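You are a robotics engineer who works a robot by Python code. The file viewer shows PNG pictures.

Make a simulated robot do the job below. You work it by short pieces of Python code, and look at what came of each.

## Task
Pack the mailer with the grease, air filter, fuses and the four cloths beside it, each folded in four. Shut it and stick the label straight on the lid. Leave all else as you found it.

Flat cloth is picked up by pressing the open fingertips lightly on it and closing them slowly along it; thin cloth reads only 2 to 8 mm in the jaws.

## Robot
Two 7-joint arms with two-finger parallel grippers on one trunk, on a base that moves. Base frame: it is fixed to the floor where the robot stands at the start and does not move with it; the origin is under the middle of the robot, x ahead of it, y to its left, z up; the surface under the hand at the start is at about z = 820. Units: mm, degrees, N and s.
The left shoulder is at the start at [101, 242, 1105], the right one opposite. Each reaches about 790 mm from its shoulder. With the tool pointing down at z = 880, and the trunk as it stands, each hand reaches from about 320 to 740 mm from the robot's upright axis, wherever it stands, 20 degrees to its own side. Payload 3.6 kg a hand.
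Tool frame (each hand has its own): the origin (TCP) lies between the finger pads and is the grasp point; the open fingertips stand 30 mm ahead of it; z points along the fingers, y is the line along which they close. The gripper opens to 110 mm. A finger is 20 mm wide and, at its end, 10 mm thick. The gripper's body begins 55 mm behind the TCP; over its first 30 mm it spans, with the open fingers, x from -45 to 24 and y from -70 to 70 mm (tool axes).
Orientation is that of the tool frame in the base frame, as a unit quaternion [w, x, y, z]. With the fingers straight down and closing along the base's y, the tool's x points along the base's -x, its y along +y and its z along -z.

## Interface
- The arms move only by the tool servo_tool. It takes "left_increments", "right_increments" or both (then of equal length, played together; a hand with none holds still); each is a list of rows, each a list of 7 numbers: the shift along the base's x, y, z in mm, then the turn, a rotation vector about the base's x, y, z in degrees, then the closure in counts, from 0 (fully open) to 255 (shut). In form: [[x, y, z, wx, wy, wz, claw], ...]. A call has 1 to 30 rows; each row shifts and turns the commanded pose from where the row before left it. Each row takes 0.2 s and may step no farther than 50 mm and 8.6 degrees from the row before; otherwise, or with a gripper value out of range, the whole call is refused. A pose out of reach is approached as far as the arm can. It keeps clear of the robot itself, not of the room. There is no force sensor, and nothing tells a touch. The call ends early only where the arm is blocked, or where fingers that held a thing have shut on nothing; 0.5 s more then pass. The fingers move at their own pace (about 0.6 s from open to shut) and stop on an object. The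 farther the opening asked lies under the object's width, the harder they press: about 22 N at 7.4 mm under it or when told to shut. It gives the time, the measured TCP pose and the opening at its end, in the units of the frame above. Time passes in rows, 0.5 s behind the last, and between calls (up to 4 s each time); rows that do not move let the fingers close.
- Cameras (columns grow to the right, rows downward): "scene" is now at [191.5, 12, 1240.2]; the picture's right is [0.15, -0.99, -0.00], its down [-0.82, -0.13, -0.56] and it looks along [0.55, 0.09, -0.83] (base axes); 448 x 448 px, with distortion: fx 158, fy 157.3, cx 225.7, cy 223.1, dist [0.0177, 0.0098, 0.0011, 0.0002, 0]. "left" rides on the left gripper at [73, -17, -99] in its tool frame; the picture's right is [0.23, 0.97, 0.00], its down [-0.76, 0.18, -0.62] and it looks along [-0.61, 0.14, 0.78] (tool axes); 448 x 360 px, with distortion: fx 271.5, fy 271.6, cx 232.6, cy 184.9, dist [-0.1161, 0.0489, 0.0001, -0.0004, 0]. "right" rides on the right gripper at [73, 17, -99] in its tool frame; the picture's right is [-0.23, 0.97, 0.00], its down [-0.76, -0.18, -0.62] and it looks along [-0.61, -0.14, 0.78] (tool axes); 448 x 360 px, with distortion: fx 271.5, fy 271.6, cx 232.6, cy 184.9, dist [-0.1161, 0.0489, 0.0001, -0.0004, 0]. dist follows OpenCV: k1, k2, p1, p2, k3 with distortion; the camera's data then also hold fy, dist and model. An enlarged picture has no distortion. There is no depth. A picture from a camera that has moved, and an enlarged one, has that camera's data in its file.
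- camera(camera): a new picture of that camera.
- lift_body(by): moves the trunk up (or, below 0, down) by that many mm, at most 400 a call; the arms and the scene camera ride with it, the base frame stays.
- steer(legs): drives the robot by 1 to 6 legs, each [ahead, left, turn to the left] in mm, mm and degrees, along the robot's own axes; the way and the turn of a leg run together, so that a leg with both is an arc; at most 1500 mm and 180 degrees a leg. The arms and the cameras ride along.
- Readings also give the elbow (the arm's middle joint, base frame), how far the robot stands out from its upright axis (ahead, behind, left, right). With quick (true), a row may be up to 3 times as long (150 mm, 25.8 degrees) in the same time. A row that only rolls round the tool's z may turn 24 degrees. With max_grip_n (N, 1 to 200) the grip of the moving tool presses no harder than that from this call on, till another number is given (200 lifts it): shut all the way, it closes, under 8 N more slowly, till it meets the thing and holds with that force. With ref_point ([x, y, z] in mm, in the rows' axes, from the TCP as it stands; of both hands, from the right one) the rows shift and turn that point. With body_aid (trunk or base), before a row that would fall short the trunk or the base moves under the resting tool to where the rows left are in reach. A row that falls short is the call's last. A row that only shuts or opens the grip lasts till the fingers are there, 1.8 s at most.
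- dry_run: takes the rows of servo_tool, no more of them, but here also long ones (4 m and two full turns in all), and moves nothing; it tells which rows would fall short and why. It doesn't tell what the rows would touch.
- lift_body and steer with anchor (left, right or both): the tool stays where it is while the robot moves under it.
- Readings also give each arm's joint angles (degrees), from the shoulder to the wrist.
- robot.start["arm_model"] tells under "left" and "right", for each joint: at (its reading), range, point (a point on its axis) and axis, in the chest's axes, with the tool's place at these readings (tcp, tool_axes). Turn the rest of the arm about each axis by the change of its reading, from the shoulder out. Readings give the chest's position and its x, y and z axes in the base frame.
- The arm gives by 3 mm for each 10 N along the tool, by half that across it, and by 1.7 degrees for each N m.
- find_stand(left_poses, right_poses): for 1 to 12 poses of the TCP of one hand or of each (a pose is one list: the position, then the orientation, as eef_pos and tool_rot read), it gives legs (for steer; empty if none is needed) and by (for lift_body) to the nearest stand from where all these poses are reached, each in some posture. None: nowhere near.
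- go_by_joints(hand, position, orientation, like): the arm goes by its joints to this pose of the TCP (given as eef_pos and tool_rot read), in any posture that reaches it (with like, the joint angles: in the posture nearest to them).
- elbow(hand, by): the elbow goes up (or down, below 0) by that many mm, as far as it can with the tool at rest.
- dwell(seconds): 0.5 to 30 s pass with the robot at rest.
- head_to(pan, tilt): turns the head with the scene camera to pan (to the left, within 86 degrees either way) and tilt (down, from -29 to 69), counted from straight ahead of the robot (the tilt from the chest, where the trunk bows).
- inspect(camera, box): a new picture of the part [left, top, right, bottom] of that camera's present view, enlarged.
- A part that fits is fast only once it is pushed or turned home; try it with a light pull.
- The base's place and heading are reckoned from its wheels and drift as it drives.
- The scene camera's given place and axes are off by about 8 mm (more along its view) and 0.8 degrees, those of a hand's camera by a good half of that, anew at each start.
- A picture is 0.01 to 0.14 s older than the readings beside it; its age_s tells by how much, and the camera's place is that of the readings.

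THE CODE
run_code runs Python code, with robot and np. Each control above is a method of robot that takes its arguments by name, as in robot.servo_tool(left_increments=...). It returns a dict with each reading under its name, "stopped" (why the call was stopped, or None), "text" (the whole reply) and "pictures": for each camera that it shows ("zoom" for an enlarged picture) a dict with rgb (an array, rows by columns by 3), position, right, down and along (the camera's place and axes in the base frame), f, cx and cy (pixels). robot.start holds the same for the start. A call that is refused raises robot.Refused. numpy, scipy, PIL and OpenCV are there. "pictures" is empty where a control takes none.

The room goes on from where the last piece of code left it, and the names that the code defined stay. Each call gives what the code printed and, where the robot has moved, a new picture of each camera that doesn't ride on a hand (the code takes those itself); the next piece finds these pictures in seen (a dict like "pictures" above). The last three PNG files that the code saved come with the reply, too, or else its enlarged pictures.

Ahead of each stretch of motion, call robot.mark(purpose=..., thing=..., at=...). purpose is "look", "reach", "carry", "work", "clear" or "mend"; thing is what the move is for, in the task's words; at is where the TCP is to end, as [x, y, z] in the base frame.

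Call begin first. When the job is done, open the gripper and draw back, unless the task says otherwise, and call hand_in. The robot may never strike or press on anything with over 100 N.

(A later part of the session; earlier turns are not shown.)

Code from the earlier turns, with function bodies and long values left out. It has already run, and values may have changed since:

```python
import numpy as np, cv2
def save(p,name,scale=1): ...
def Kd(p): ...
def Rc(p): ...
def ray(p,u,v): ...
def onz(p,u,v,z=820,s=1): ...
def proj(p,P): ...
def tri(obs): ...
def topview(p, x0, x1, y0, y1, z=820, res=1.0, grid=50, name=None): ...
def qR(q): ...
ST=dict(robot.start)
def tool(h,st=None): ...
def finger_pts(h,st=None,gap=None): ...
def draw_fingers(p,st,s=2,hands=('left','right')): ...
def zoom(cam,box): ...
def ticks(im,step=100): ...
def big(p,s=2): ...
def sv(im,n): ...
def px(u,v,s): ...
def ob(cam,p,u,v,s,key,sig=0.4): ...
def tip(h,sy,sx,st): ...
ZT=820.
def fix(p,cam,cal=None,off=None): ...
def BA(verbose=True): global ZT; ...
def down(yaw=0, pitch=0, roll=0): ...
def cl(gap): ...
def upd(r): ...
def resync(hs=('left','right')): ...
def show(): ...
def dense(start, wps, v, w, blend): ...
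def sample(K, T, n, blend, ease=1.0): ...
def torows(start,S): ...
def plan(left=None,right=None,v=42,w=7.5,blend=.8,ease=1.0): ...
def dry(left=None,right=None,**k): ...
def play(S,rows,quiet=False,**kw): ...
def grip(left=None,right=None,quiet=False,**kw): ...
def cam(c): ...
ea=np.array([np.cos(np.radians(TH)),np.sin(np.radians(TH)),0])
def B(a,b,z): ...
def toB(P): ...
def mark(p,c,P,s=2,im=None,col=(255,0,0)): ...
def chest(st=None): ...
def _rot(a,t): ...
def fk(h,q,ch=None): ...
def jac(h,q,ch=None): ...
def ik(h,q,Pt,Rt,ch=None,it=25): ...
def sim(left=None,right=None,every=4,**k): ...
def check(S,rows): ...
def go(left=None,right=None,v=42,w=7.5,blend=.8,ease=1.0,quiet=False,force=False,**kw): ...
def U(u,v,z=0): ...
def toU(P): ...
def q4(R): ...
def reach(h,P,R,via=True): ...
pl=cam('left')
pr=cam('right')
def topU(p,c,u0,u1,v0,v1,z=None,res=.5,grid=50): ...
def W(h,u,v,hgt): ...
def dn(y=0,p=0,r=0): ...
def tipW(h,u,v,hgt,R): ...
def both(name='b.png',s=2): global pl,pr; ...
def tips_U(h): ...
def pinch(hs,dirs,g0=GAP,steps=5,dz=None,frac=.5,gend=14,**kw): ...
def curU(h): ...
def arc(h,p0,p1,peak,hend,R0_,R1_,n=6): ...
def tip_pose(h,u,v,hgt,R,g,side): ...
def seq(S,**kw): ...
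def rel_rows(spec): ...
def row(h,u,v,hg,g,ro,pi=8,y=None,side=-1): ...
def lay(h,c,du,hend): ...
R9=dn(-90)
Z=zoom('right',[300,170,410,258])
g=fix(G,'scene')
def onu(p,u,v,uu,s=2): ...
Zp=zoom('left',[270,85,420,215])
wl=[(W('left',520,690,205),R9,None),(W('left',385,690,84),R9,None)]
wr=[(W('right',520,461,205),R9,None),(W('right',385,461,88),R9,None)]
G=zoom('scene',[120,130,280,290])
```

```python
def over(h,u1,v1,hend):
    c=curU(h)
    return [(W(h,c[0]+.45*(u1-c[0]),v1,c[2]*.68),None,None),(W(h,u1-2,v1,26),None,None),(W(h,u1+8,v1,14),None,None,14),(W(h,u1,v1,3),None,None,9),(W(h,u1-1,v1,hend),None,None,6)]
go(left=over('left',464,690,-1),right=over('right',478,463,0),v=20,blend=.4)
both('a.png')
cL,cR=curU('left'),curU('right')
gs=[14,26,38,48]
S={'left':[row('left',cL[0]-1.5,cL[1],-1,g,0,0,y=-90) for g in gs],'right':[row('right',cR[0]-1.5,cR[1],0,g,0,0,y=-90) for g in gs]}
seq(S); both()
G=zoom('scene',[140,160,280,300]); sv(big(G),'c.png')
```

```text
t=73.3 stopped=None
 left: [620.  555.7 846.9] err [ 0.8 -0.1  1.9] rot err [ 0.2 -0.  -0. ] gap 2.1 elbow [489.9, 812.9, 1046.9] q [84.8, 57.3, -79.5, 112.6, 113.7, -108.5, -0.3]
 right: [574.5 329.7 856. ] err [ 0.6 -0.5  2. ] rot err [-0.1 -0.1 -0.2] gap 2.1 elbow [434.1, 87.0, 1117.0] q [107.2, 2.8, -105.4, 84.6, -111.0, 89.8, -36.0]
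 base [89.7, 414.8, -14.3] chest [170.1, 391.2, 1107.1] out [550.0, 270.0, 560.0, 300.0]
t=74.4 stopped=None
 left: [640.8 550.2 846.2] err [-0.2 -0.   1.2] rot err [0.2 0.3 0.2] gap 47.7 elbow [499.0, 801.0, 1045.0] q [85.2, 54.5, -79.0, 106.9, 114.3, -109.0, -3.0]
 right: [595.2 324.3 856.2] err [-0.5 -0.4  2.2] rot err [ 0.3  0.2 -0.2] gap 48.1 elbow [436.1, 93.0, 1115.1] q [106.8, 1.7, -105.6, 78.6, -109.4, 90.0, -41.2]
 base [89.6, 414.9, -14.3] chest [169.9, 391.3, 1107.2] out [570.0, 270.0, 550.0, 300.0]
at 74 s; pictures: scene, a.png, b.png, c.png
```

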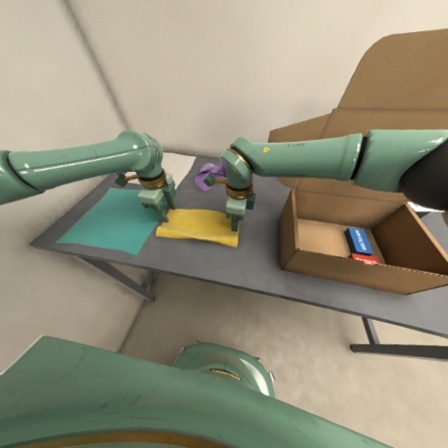

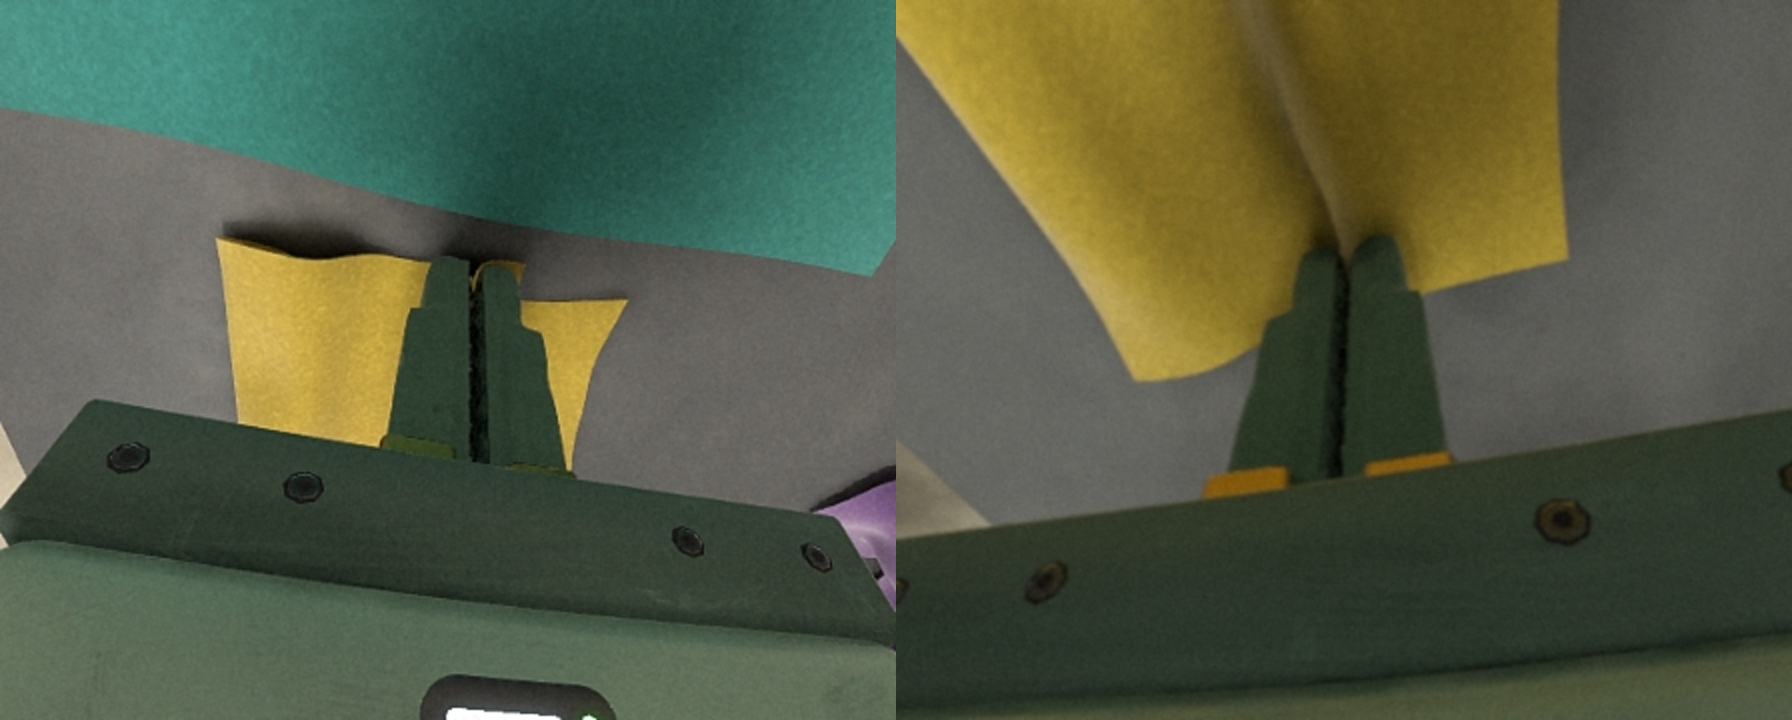

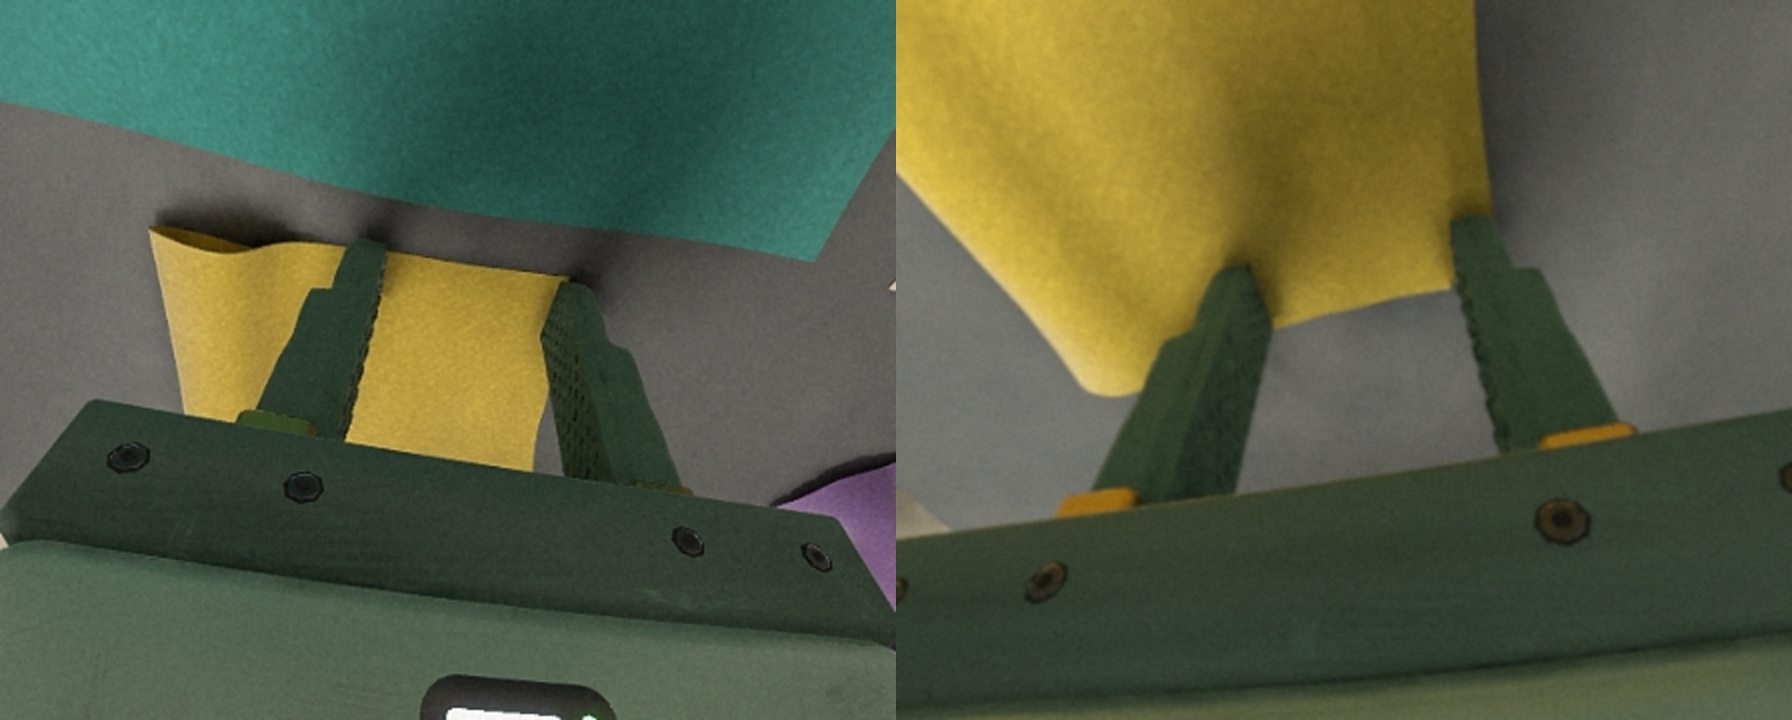

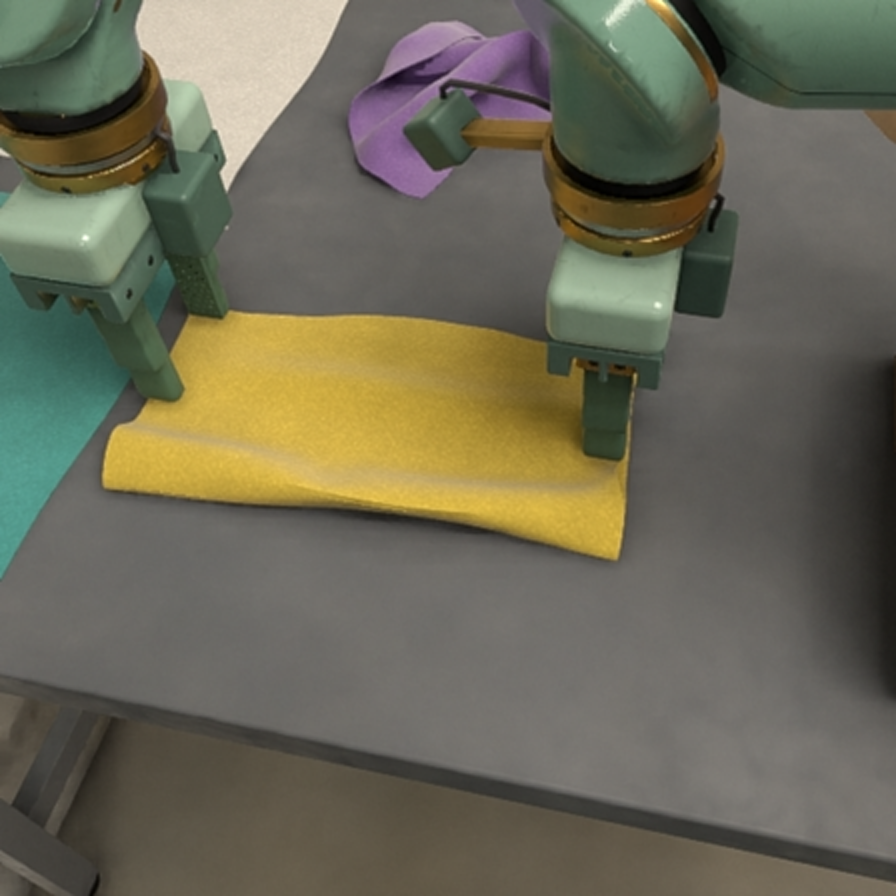

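```python
ps=cam('scene')
Zw=zoom('scene',[90,270,190,370]); sv(big(Zw),'a.png')
cL,cR=curU('left'),curU('right')
wl=[(W('left',cL[0],cL[1],30),None,None),(W('left',490,790,110),R9,cl(100))]
wr=[(W('right',cR[0],cR[1],30),None,None),(W('right',470,540,95),dn(-30),cl(52)),(W('right',462,577,80),dn(3),cl(52))]
sim(left=wl,right=wr,every=50); dry(left=wl,right=wr)
print(toU(np.array(ST['left_elbow'])))
```

```text
l 14 [670. 646. 956.] q [  98.   66.  -76.  102.  133. -124.  -11.] elb [ 466.  846. 1097.] err 0.0
r 14 [587. 444. 934.] q [ 117.  -18. -104.   62.  -99.   96. -135.] elb [ 431.  204. 1163.] err 0.0
15 rows: every row is in reach
[ 287.3  898.9 1045. ]
at 74 s; pictures: scene, a.png
```

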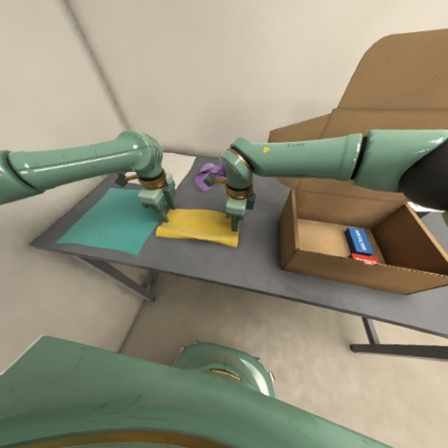

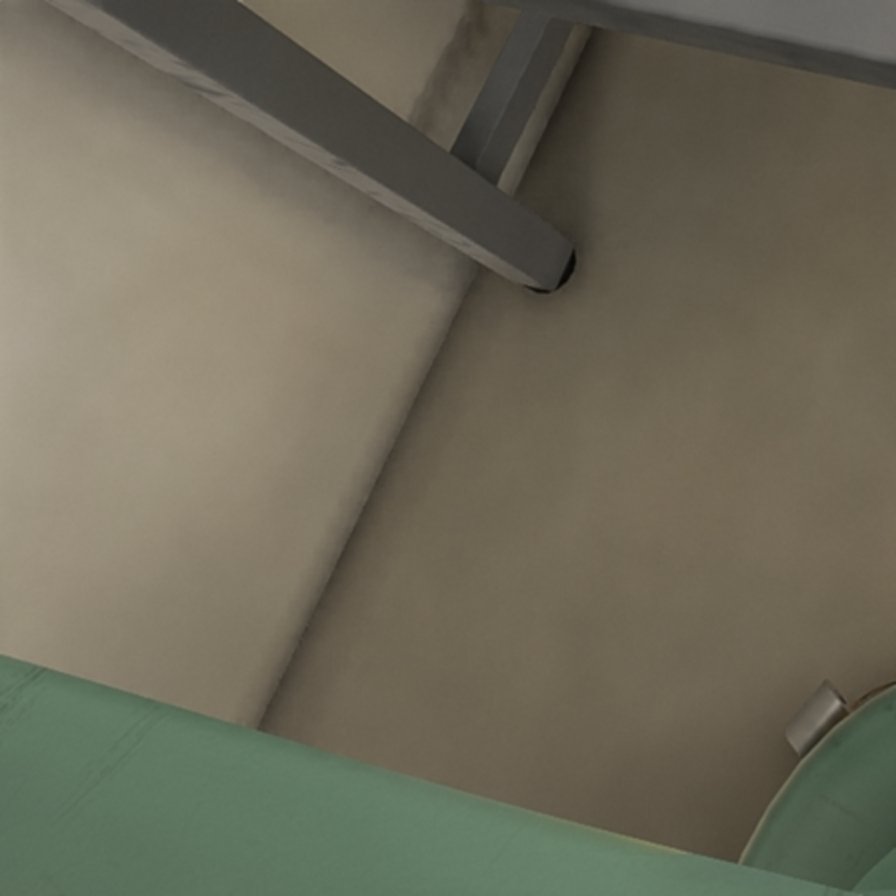

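```python
print([toU(onz(fix(Zw,'scene'),u,v,0,2)).round(0).tolist() for u,v in[(258,728),(370,495),(475,275),(592,30)]])
robot.mark(purpose='reach',thing='yellow cloth, middle of the strip',at=W('right',462,577,0).tolist())
go(left=wl,right=wr)
both(); print(toU(np.array(ST['left_elbow'])))
G=zoom('scene',[140,160,280,300]); sv(np.hstack([topU(G,'scene',330,600,420,740,z=ZT+4,res=.4),topU(pr,'right',330,600,420,740,z=ZT+4,res=.4)]),'a.png')
```

```text
[[34.0, 1048.0, 0.0], [169.0, 1049.0, 0.0], [318.0, 1050.0, 0.0], [518.0, 1052.0, 0.0]]
t=78.4 stopped=None
 left: [670.1 646.3 955.9] err [ 0.2  0.2 -0.1] rot err [-0.1  0.1  0.2] gap 98.8 elbow [466.0, 846.0, 1096.8] q [98.4, 65.8, -75.9, 102.0, 133.6, -124.3, -10.2]
 right: [587.7 443.9 934.7] err [ 0.4 -0.5  0.7] rot err [-0.1  0.1 -0.1] gap 51.0 elbow [431.0, 203.7, 1165.9] q [117.4, -18.4, -104.9, 62.3, -97.6, 95.6, -135.2]
 base [89.6, 414.8, -14.3] chest [170.7, 391.7, 1107.1] out [570.0, 270.0, 580.0, 310.0]
[ 244.2  934.5 1096.8]
at 78 s; pictures: scene, b.png, a.png
```

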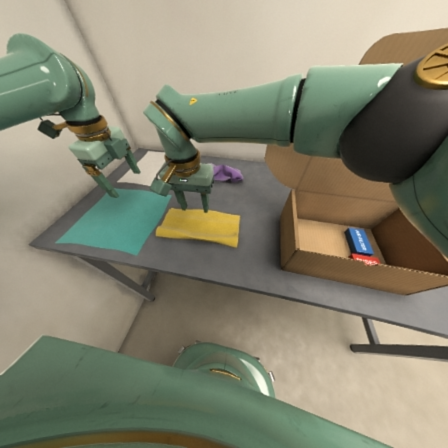

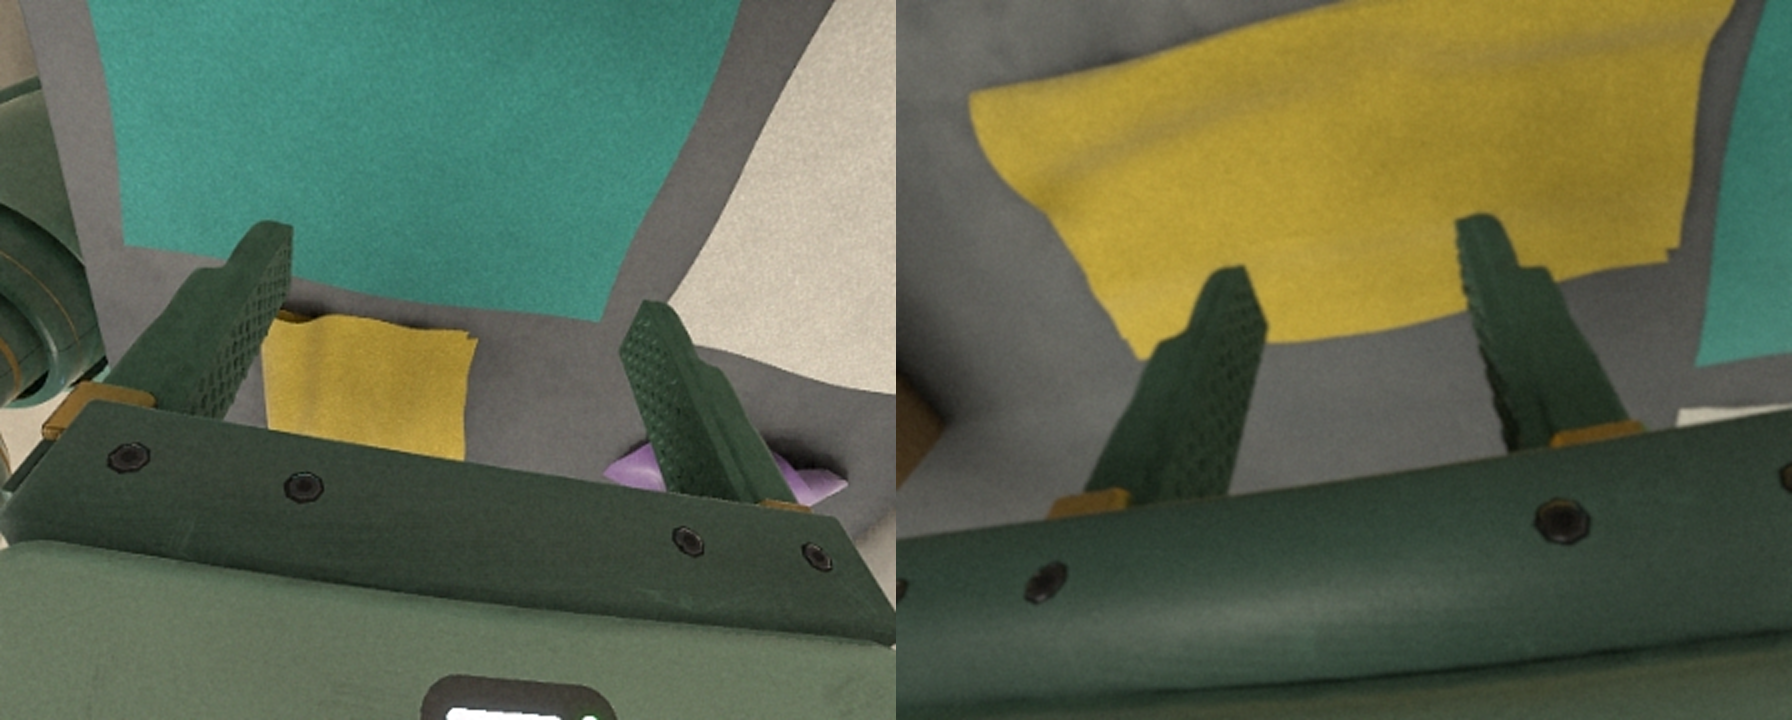

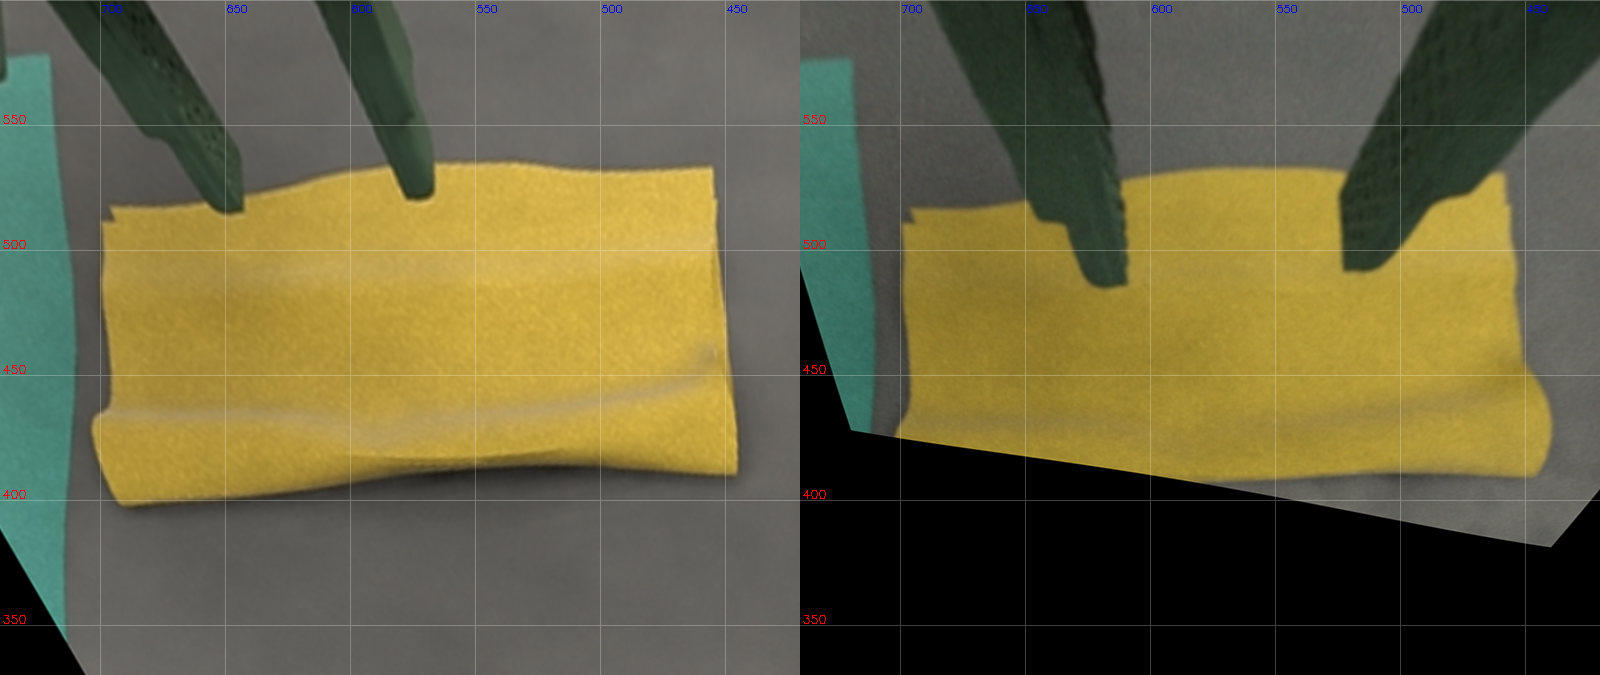

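```python
pR=(468,573)
go(right=[(W('right',*pR,14),dn(3.5),None),(W('right',*pR,-1.2),None,None,8)],v=30)
robot.mark(purpose='work',thing='yellow cloth, second fold',at=W('right',*pR,130).tolist())
r=pinch(('right',),dict(right=ea),g0=52,steps=6,frac=0)
p1=cam('right')
go(right=[(W('right',*pR,55),None,None)],v=20)
pr=cam('right'); sv(np.hstack([big(p1),big(pr)]),'b.png')
G=zoom('scene',[140,150,280,290]); sv(big(G),'c.png')
```

```text
t=79.9 stopped=None
 left: [669.7 646.3 956.2] err [-0.2  0.2  0.2] rot err [-0.1  0.1  0.2] gap 98.8 elbow [466.0, 846.0, 1096.8] q [98.3, 65.8, -75.9, 102.0, 133.6, -124.3, -10.2]
 right: [592.7 438.9 855.4] err [ 0.6 -0.2  2.6] rot err [ 0.   0.1 -0.3] gap 51.0 elbow [437.0, 206.2, 1118.0] q [108.1, -19.2, -109.8, 60.2, -100.6, 88.1, -132.9]
 base [89.6, 414.8, -14.3] chest [170.2, 391.6, 1107.2] out [570.0, 270.0, 580.0, 310.0]
t=87.1 stopped=None
 left: [669.8 646.2 956.1] err [-0.1  0.1  0.1] rot err [-0.1  0.1  0.2] gap 98.8 elbow [466.0, 846.0, 1096.8] q [98.4, 65.8, -75.9, 102.0, 133.6, -124.3, -10.2]
 right: [592.4 439.1 855.4] err [0.3 0.  2.6] rot err [ 0.2 -0.   0. ] gap 3.1 elbow [436.7, 204.9, 1118.2] q [108.2, -19.0, -109.7, 60.7, -100.6, 87.8, -132.8]
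 base [89.6, 414.8, -14.3] chest [170.3, 391.6, 1107.1] out [570.0, 270.0, 580.0, 310.0]
t=88.3 stopped=None
 left: [670.1 646.3 955.9] err [ 0.2  0.2 -0.1] rot err [-0.1  0.1  0.2] gap 98.8 elbow [466.0, 846.0, 1096.8] q [98.4, 65.8, -75.9, 102.0, 133.6, -124.3, -10.2]
 right: [591.7 438.2 910. ] err [-0.4 -0.9  1. ] rot err [ 0.2 -0.   0.1] gap 2.1 elbow [434.0, 200.0, 1152.9] q [114.8, -17.9, -106.7, 62.4, -98.0, 92.6, -135.0]
 base [89.6, 414.8, -14.3] chest [170.7, 391.6, 1107.1] out [570.0, 270.0, 580.0, 310.0]
at 88 s; pictures: scene, b.png, c.png
```

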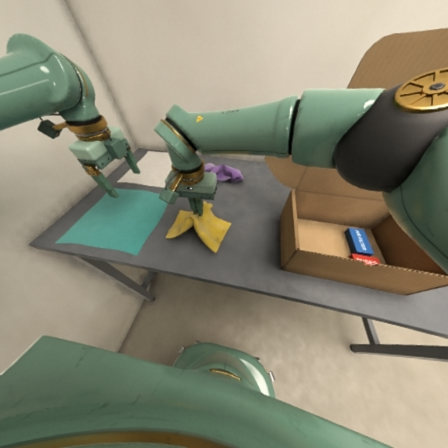

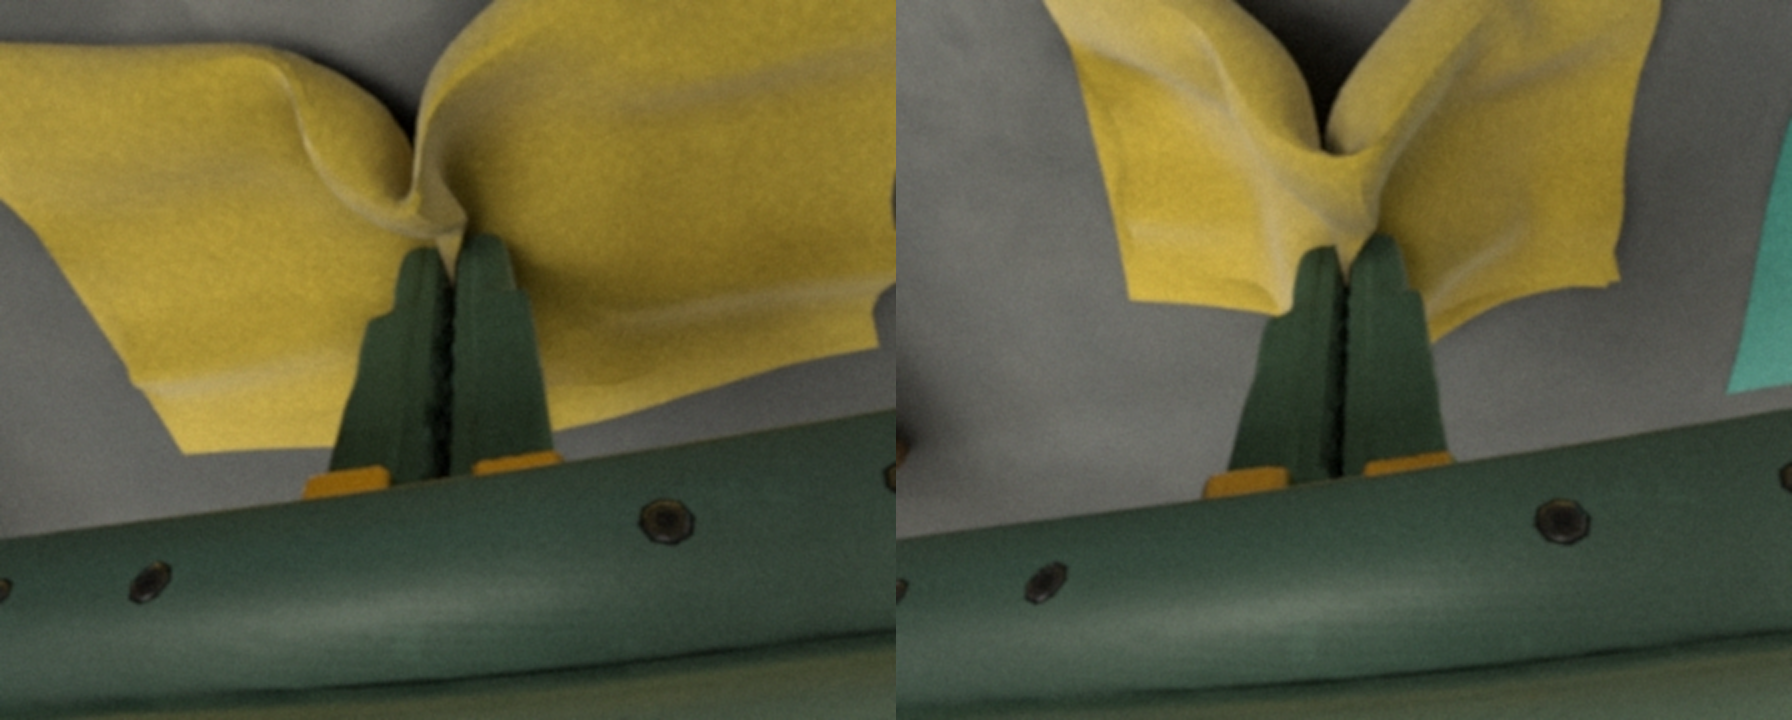

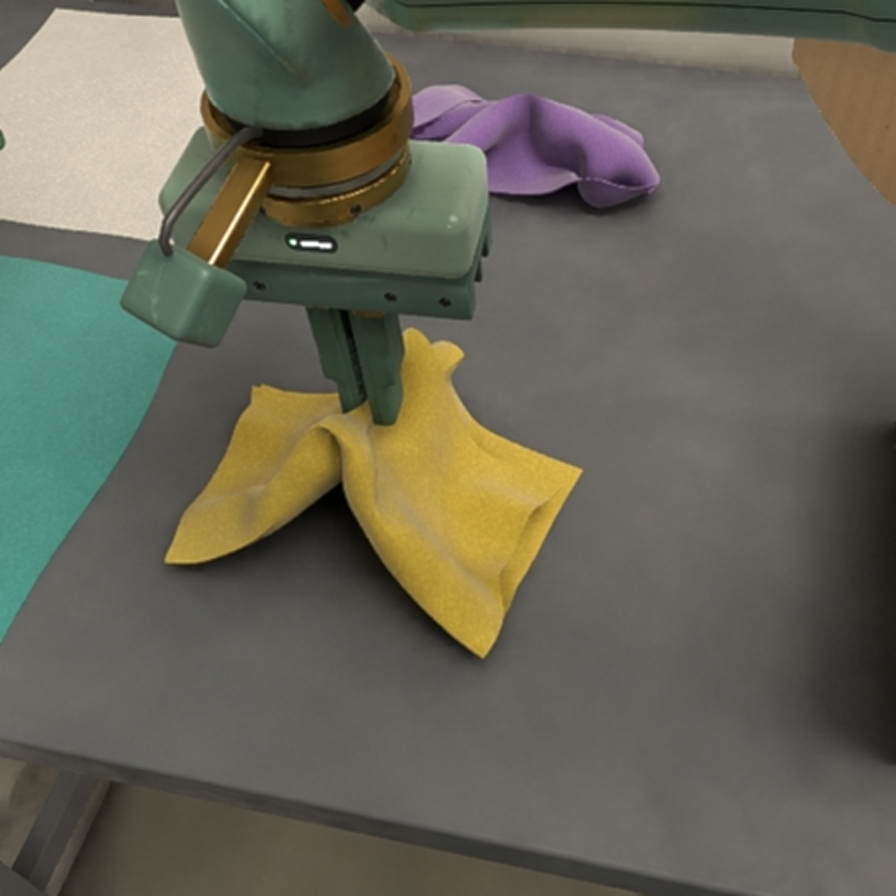

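```python
G=zoom('scene',[160,190,240,260]); sv(big(G),'a.png')
pl=cam('left'); sv(big(pl),'b.png'); Z=zoom('right',[60,0,400,200]); sv(big(Z),'c.png')
```

```text
at 88 s; pictures: a.png, b.png, c.png
```

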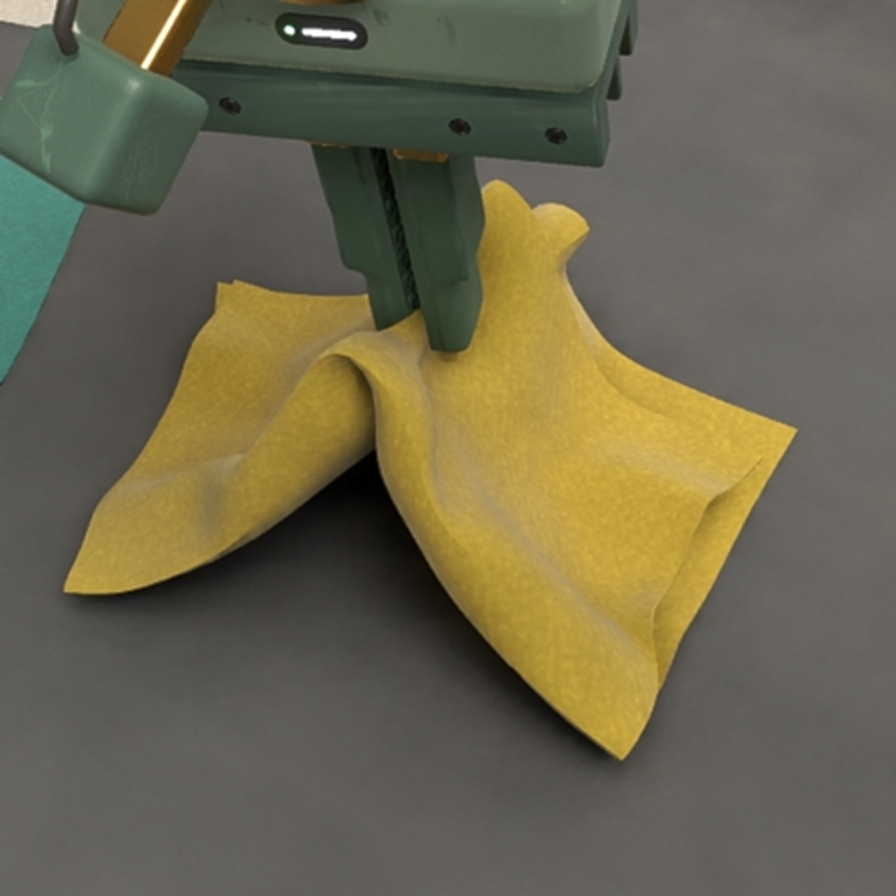

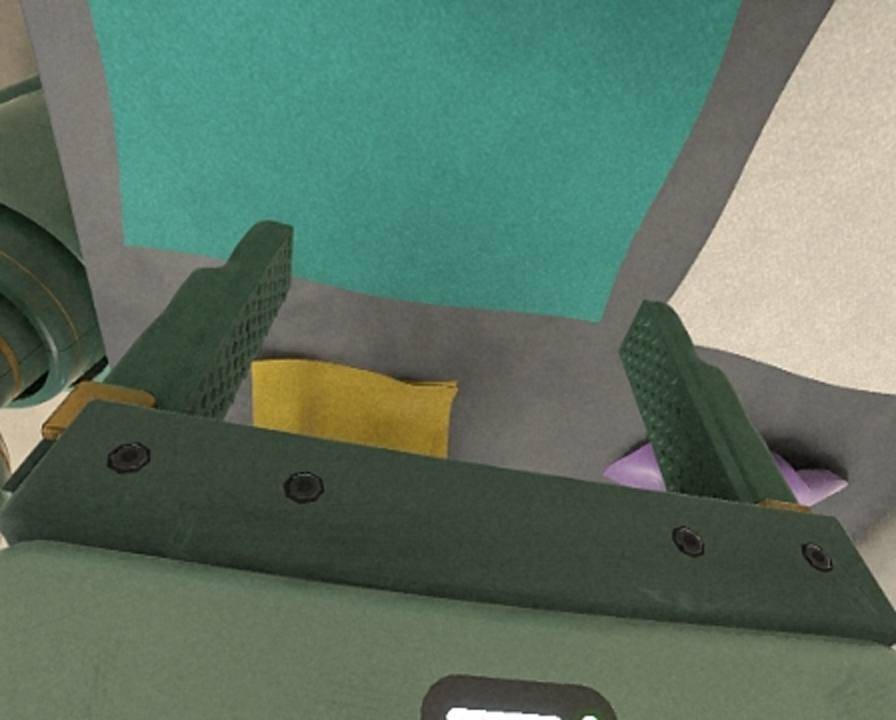

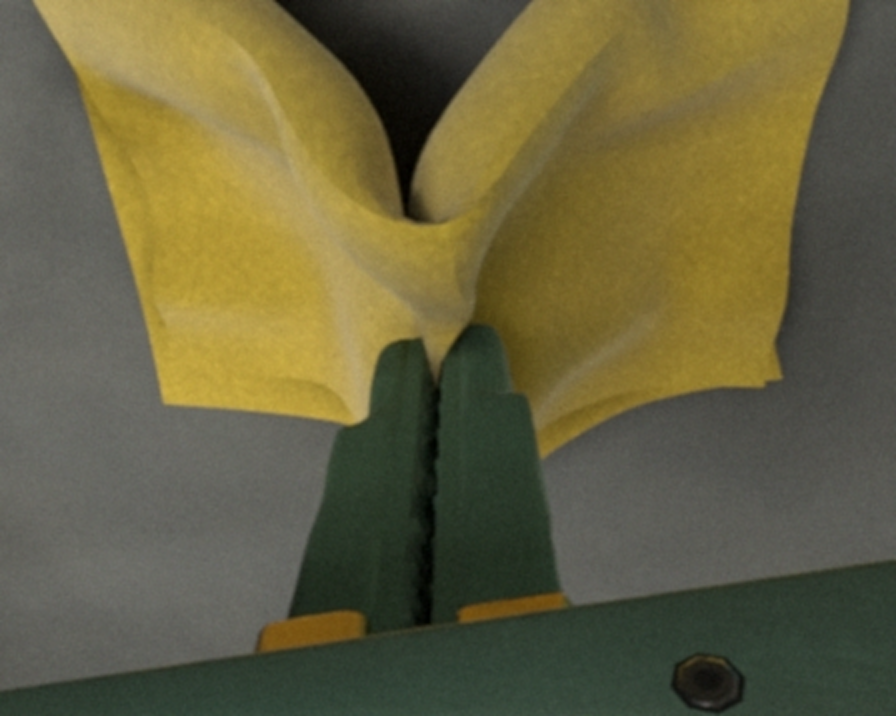

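```python
go(right=[(W('right',466,565,140),None,None)],v=22)
both()
G=zoom('scene',[150,150,260,260]); sv(big(G),'c.png')
```

```text
t=89.6 stopped=None
 left: [670.1 646.3 955.8] err [ 0.2  0.2 -0.2] rot err [-0.1  0.1  0.2] gap 98.8 elbow [466.1, 845.8, 1098.0] q [98.0, 65.7, -75.9, 101.8, 133.2, -124.0, -10.4]
 right: [588.  431.4 994.5] err [-0.2 -0.4  0.5] rot err [-0.2 -0.1 -0.2] gap 2.1 elbow [423.1, 194.1, 1200.1] q [123.3, -16.1, -101.5, 62.3, -96.7, 102.1, -140.2]
 base [89.6, 414.8, -14.3] chest [169.8, 391.9, 1108.8] out [570.0, 270.0, 580.0, 310.0]
at 90 s; pictures: scene, b.png, c.png
```

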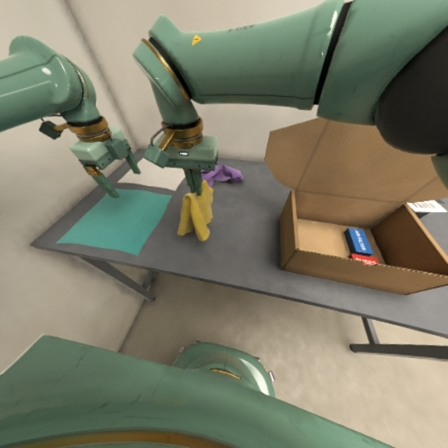

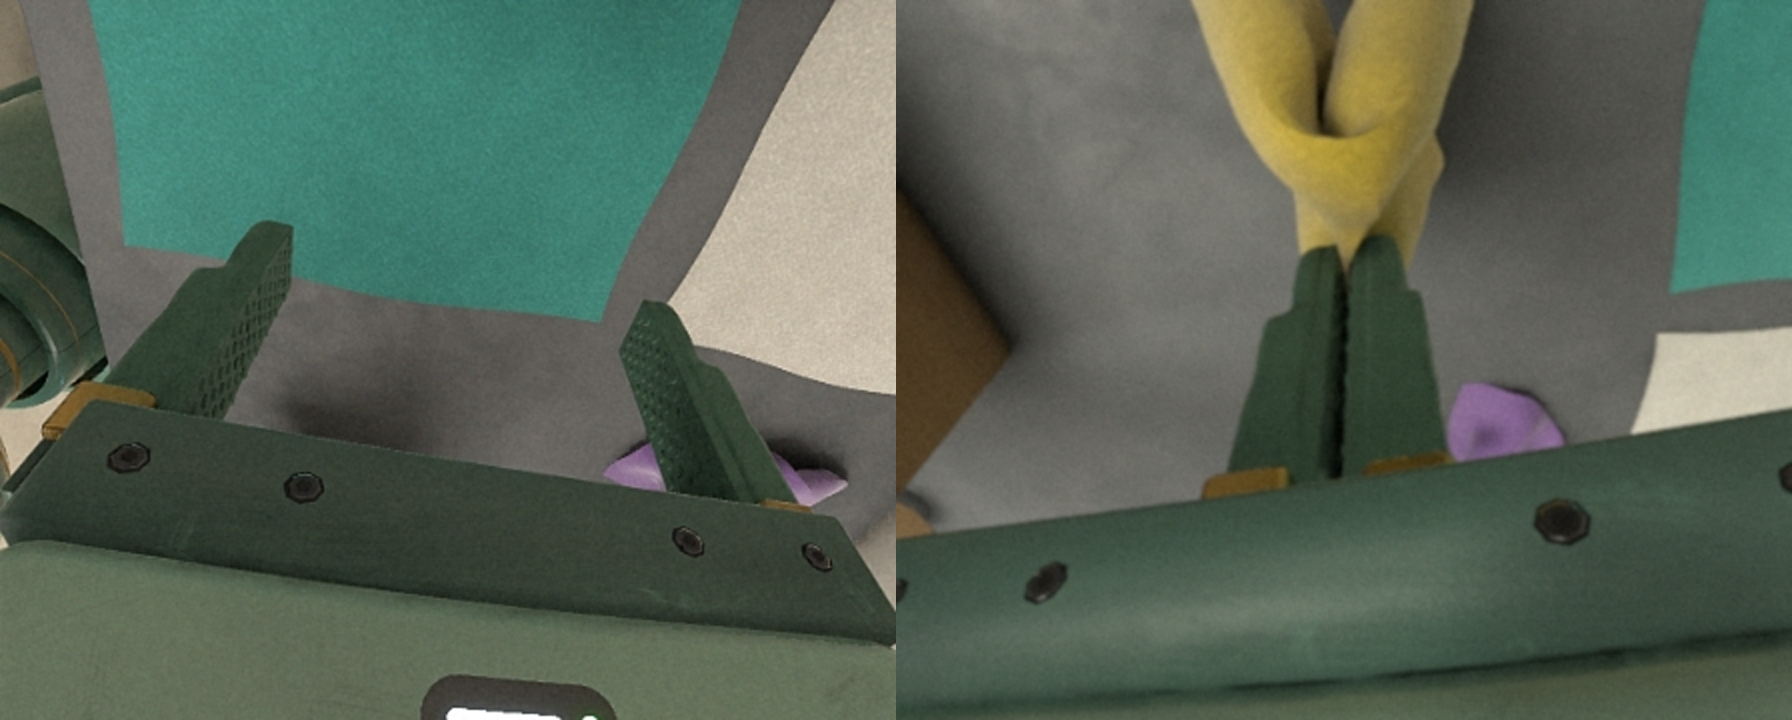

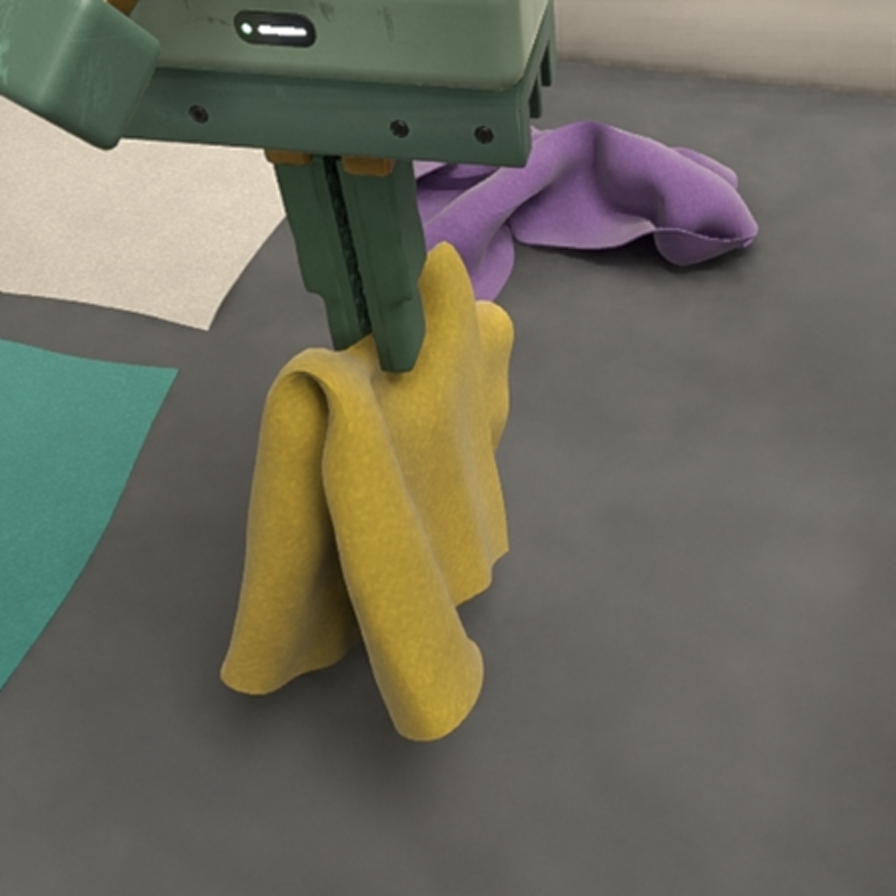

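```python
robot.mark(purpose='carry',thing='yellow cloth, folded in four',at=W('right',482,172,8).tolist())
def T(u,v,hg,R,c=None,sp=None,h='right'):
    t=(tipW(h,u,v,hg,R),R,c); return t if sp is None else t+(sp,)
wr=[T(470,500,215,dn(2)),T(476,400,248,dn(0)),T(480,300,246,dn(0,0,5)),T(482,279,200,dn(0,0,8)),T(482,281,138,dn(0,0,10))]
rest=[T(482,267,110,dn(0,0,14)),T(482,234,82,dn(0,0,20)),T(482,199,42,dn(0,0,26)),T(482,172,9,dn(0,0,28))]
sim(right=wr+rest,every=5); dry(right=wr+rest)
go(right=wr,v=34)
both()
G=zoom('scene',[250,150,390,290]); sv(big(G),'c.png')
```

```text
r 4 [ 562.  295. 1093.] q [ 135.    9. -100.   82.  -94.  110. -145.] elb [ 383.   69. 1266.] err 0.2
r 9 [ 533.  148. 1031.] q [ 128.   39. -102.  104.  -96.   99. -148.] elb [ 313.  -77. 1209.] err 0.2
r 14 [506.  42. 870.] q [ 104.   63. -103.  105.  -90.   72. -167.] elb [ 221. -146. 1100.] err 0.0
r 15 [504.  33. 859.] q [ 102.   64. -103.  104.  -89.   71. -169.] elb [ 217. -147. 1096.] err 0.0
16 rows: every row is in reach
t=93.6 stopped=None
 left: [669.4 645.8 956.7] err [-0.5 -0.3  0.7] rot err [-0.1  0.1  0.2] gap 98.8 elbow [466.1, 845.8, 1098.0] q [98.1, 65.7, -75.9, 101.9, 133.3, -124.1, -10.3]
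 right: [532.3 146.6 991.7] err [-0.5 -0.9  0.2] rot err [-0.1 -0.   0. ] gap 2.1 elbow [313.9, -85.2, 1188.0] q [123.6, 41.0, -102.5, 106.8, -98.2, 93.1, -145.0]
 base [89.6, 414.8, -14.3] chest [169.6, 391.6, 1108.8] out [570.0, 270.0, 580.0, 490.0]
at 94 s; pictures: scene, b.png, c.png
```

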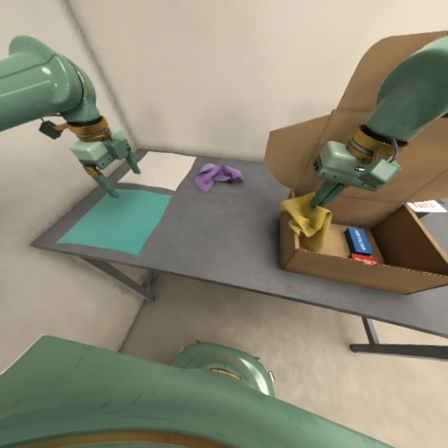

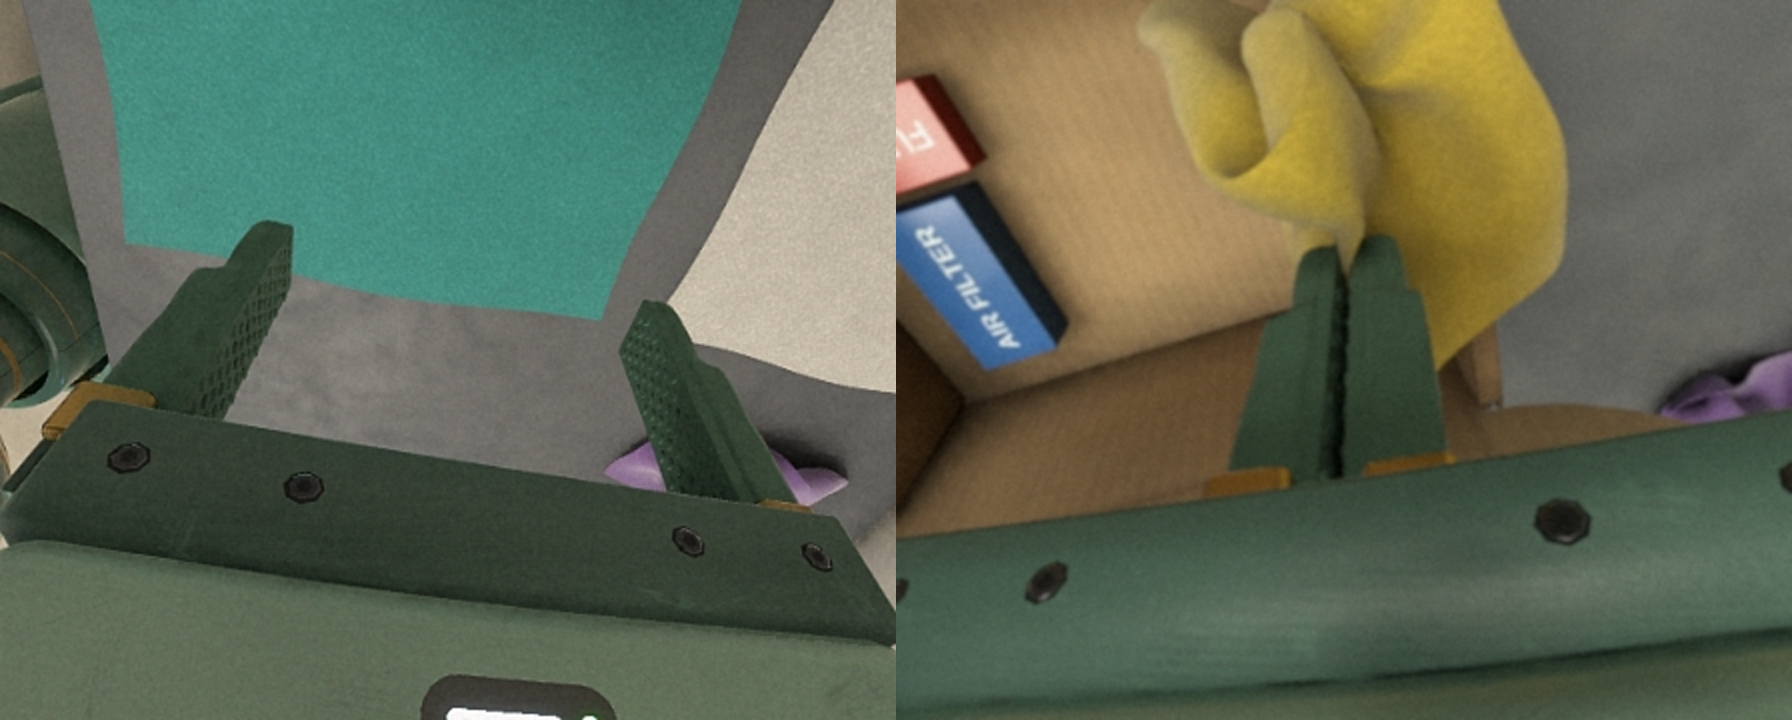

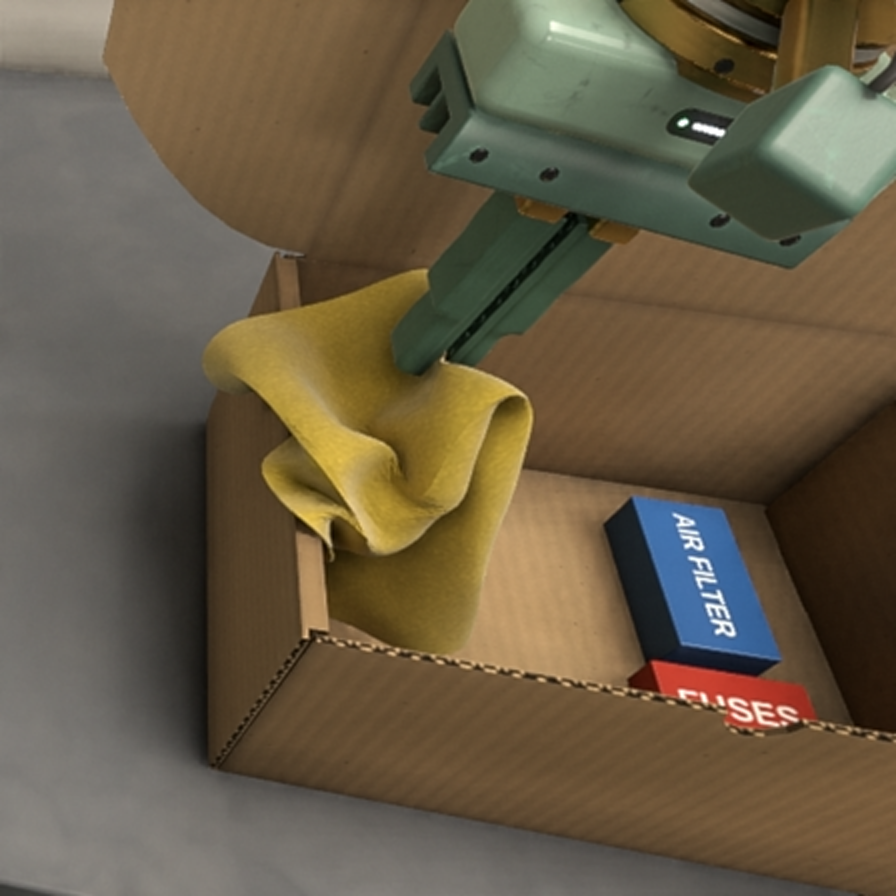

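```python
robot.mark(purpose='mend',thing='yellow cloth, free it from the wall',at=W('right',480,235,140).tolist())
go(right=[T(480,262,200,dn(0,0,4)),T(480,232,222,dn(0,0,0))],v=25)
both()
G=zoom('scene',[260,130,410,280]); sv(big(G),'c.png')
```

```text
t=95.6 stopped=None
 left: [669.7 646.  956.2] err [-0.2 -0.1  0.2] rot err [-0.1  0.1  0.2] gap 98.8 elbow [466.1, 845.8, 1098.0] q [98.1, 65.7, -75.9, 101.9, 133.3, -124.1, -10.3]
 right: [ 520.3  105.3 1076.6] err [ 0.2 -0.2  0.6] rot err [-0.1  0.1 -0.2] gap 2.1 elbow [291.9, -72.0, 1247.0] q [138.5, 39.5, -107.2, 101.0, -98.9, 111.5, -158.7]
 base [89.7, 414.8, -14.3] chest [170.0, 391.8, 1108.8] out [570.0, 270.0, 580.0, 490.0]
at 97 s; pictures: scene, b.png, c.png
```

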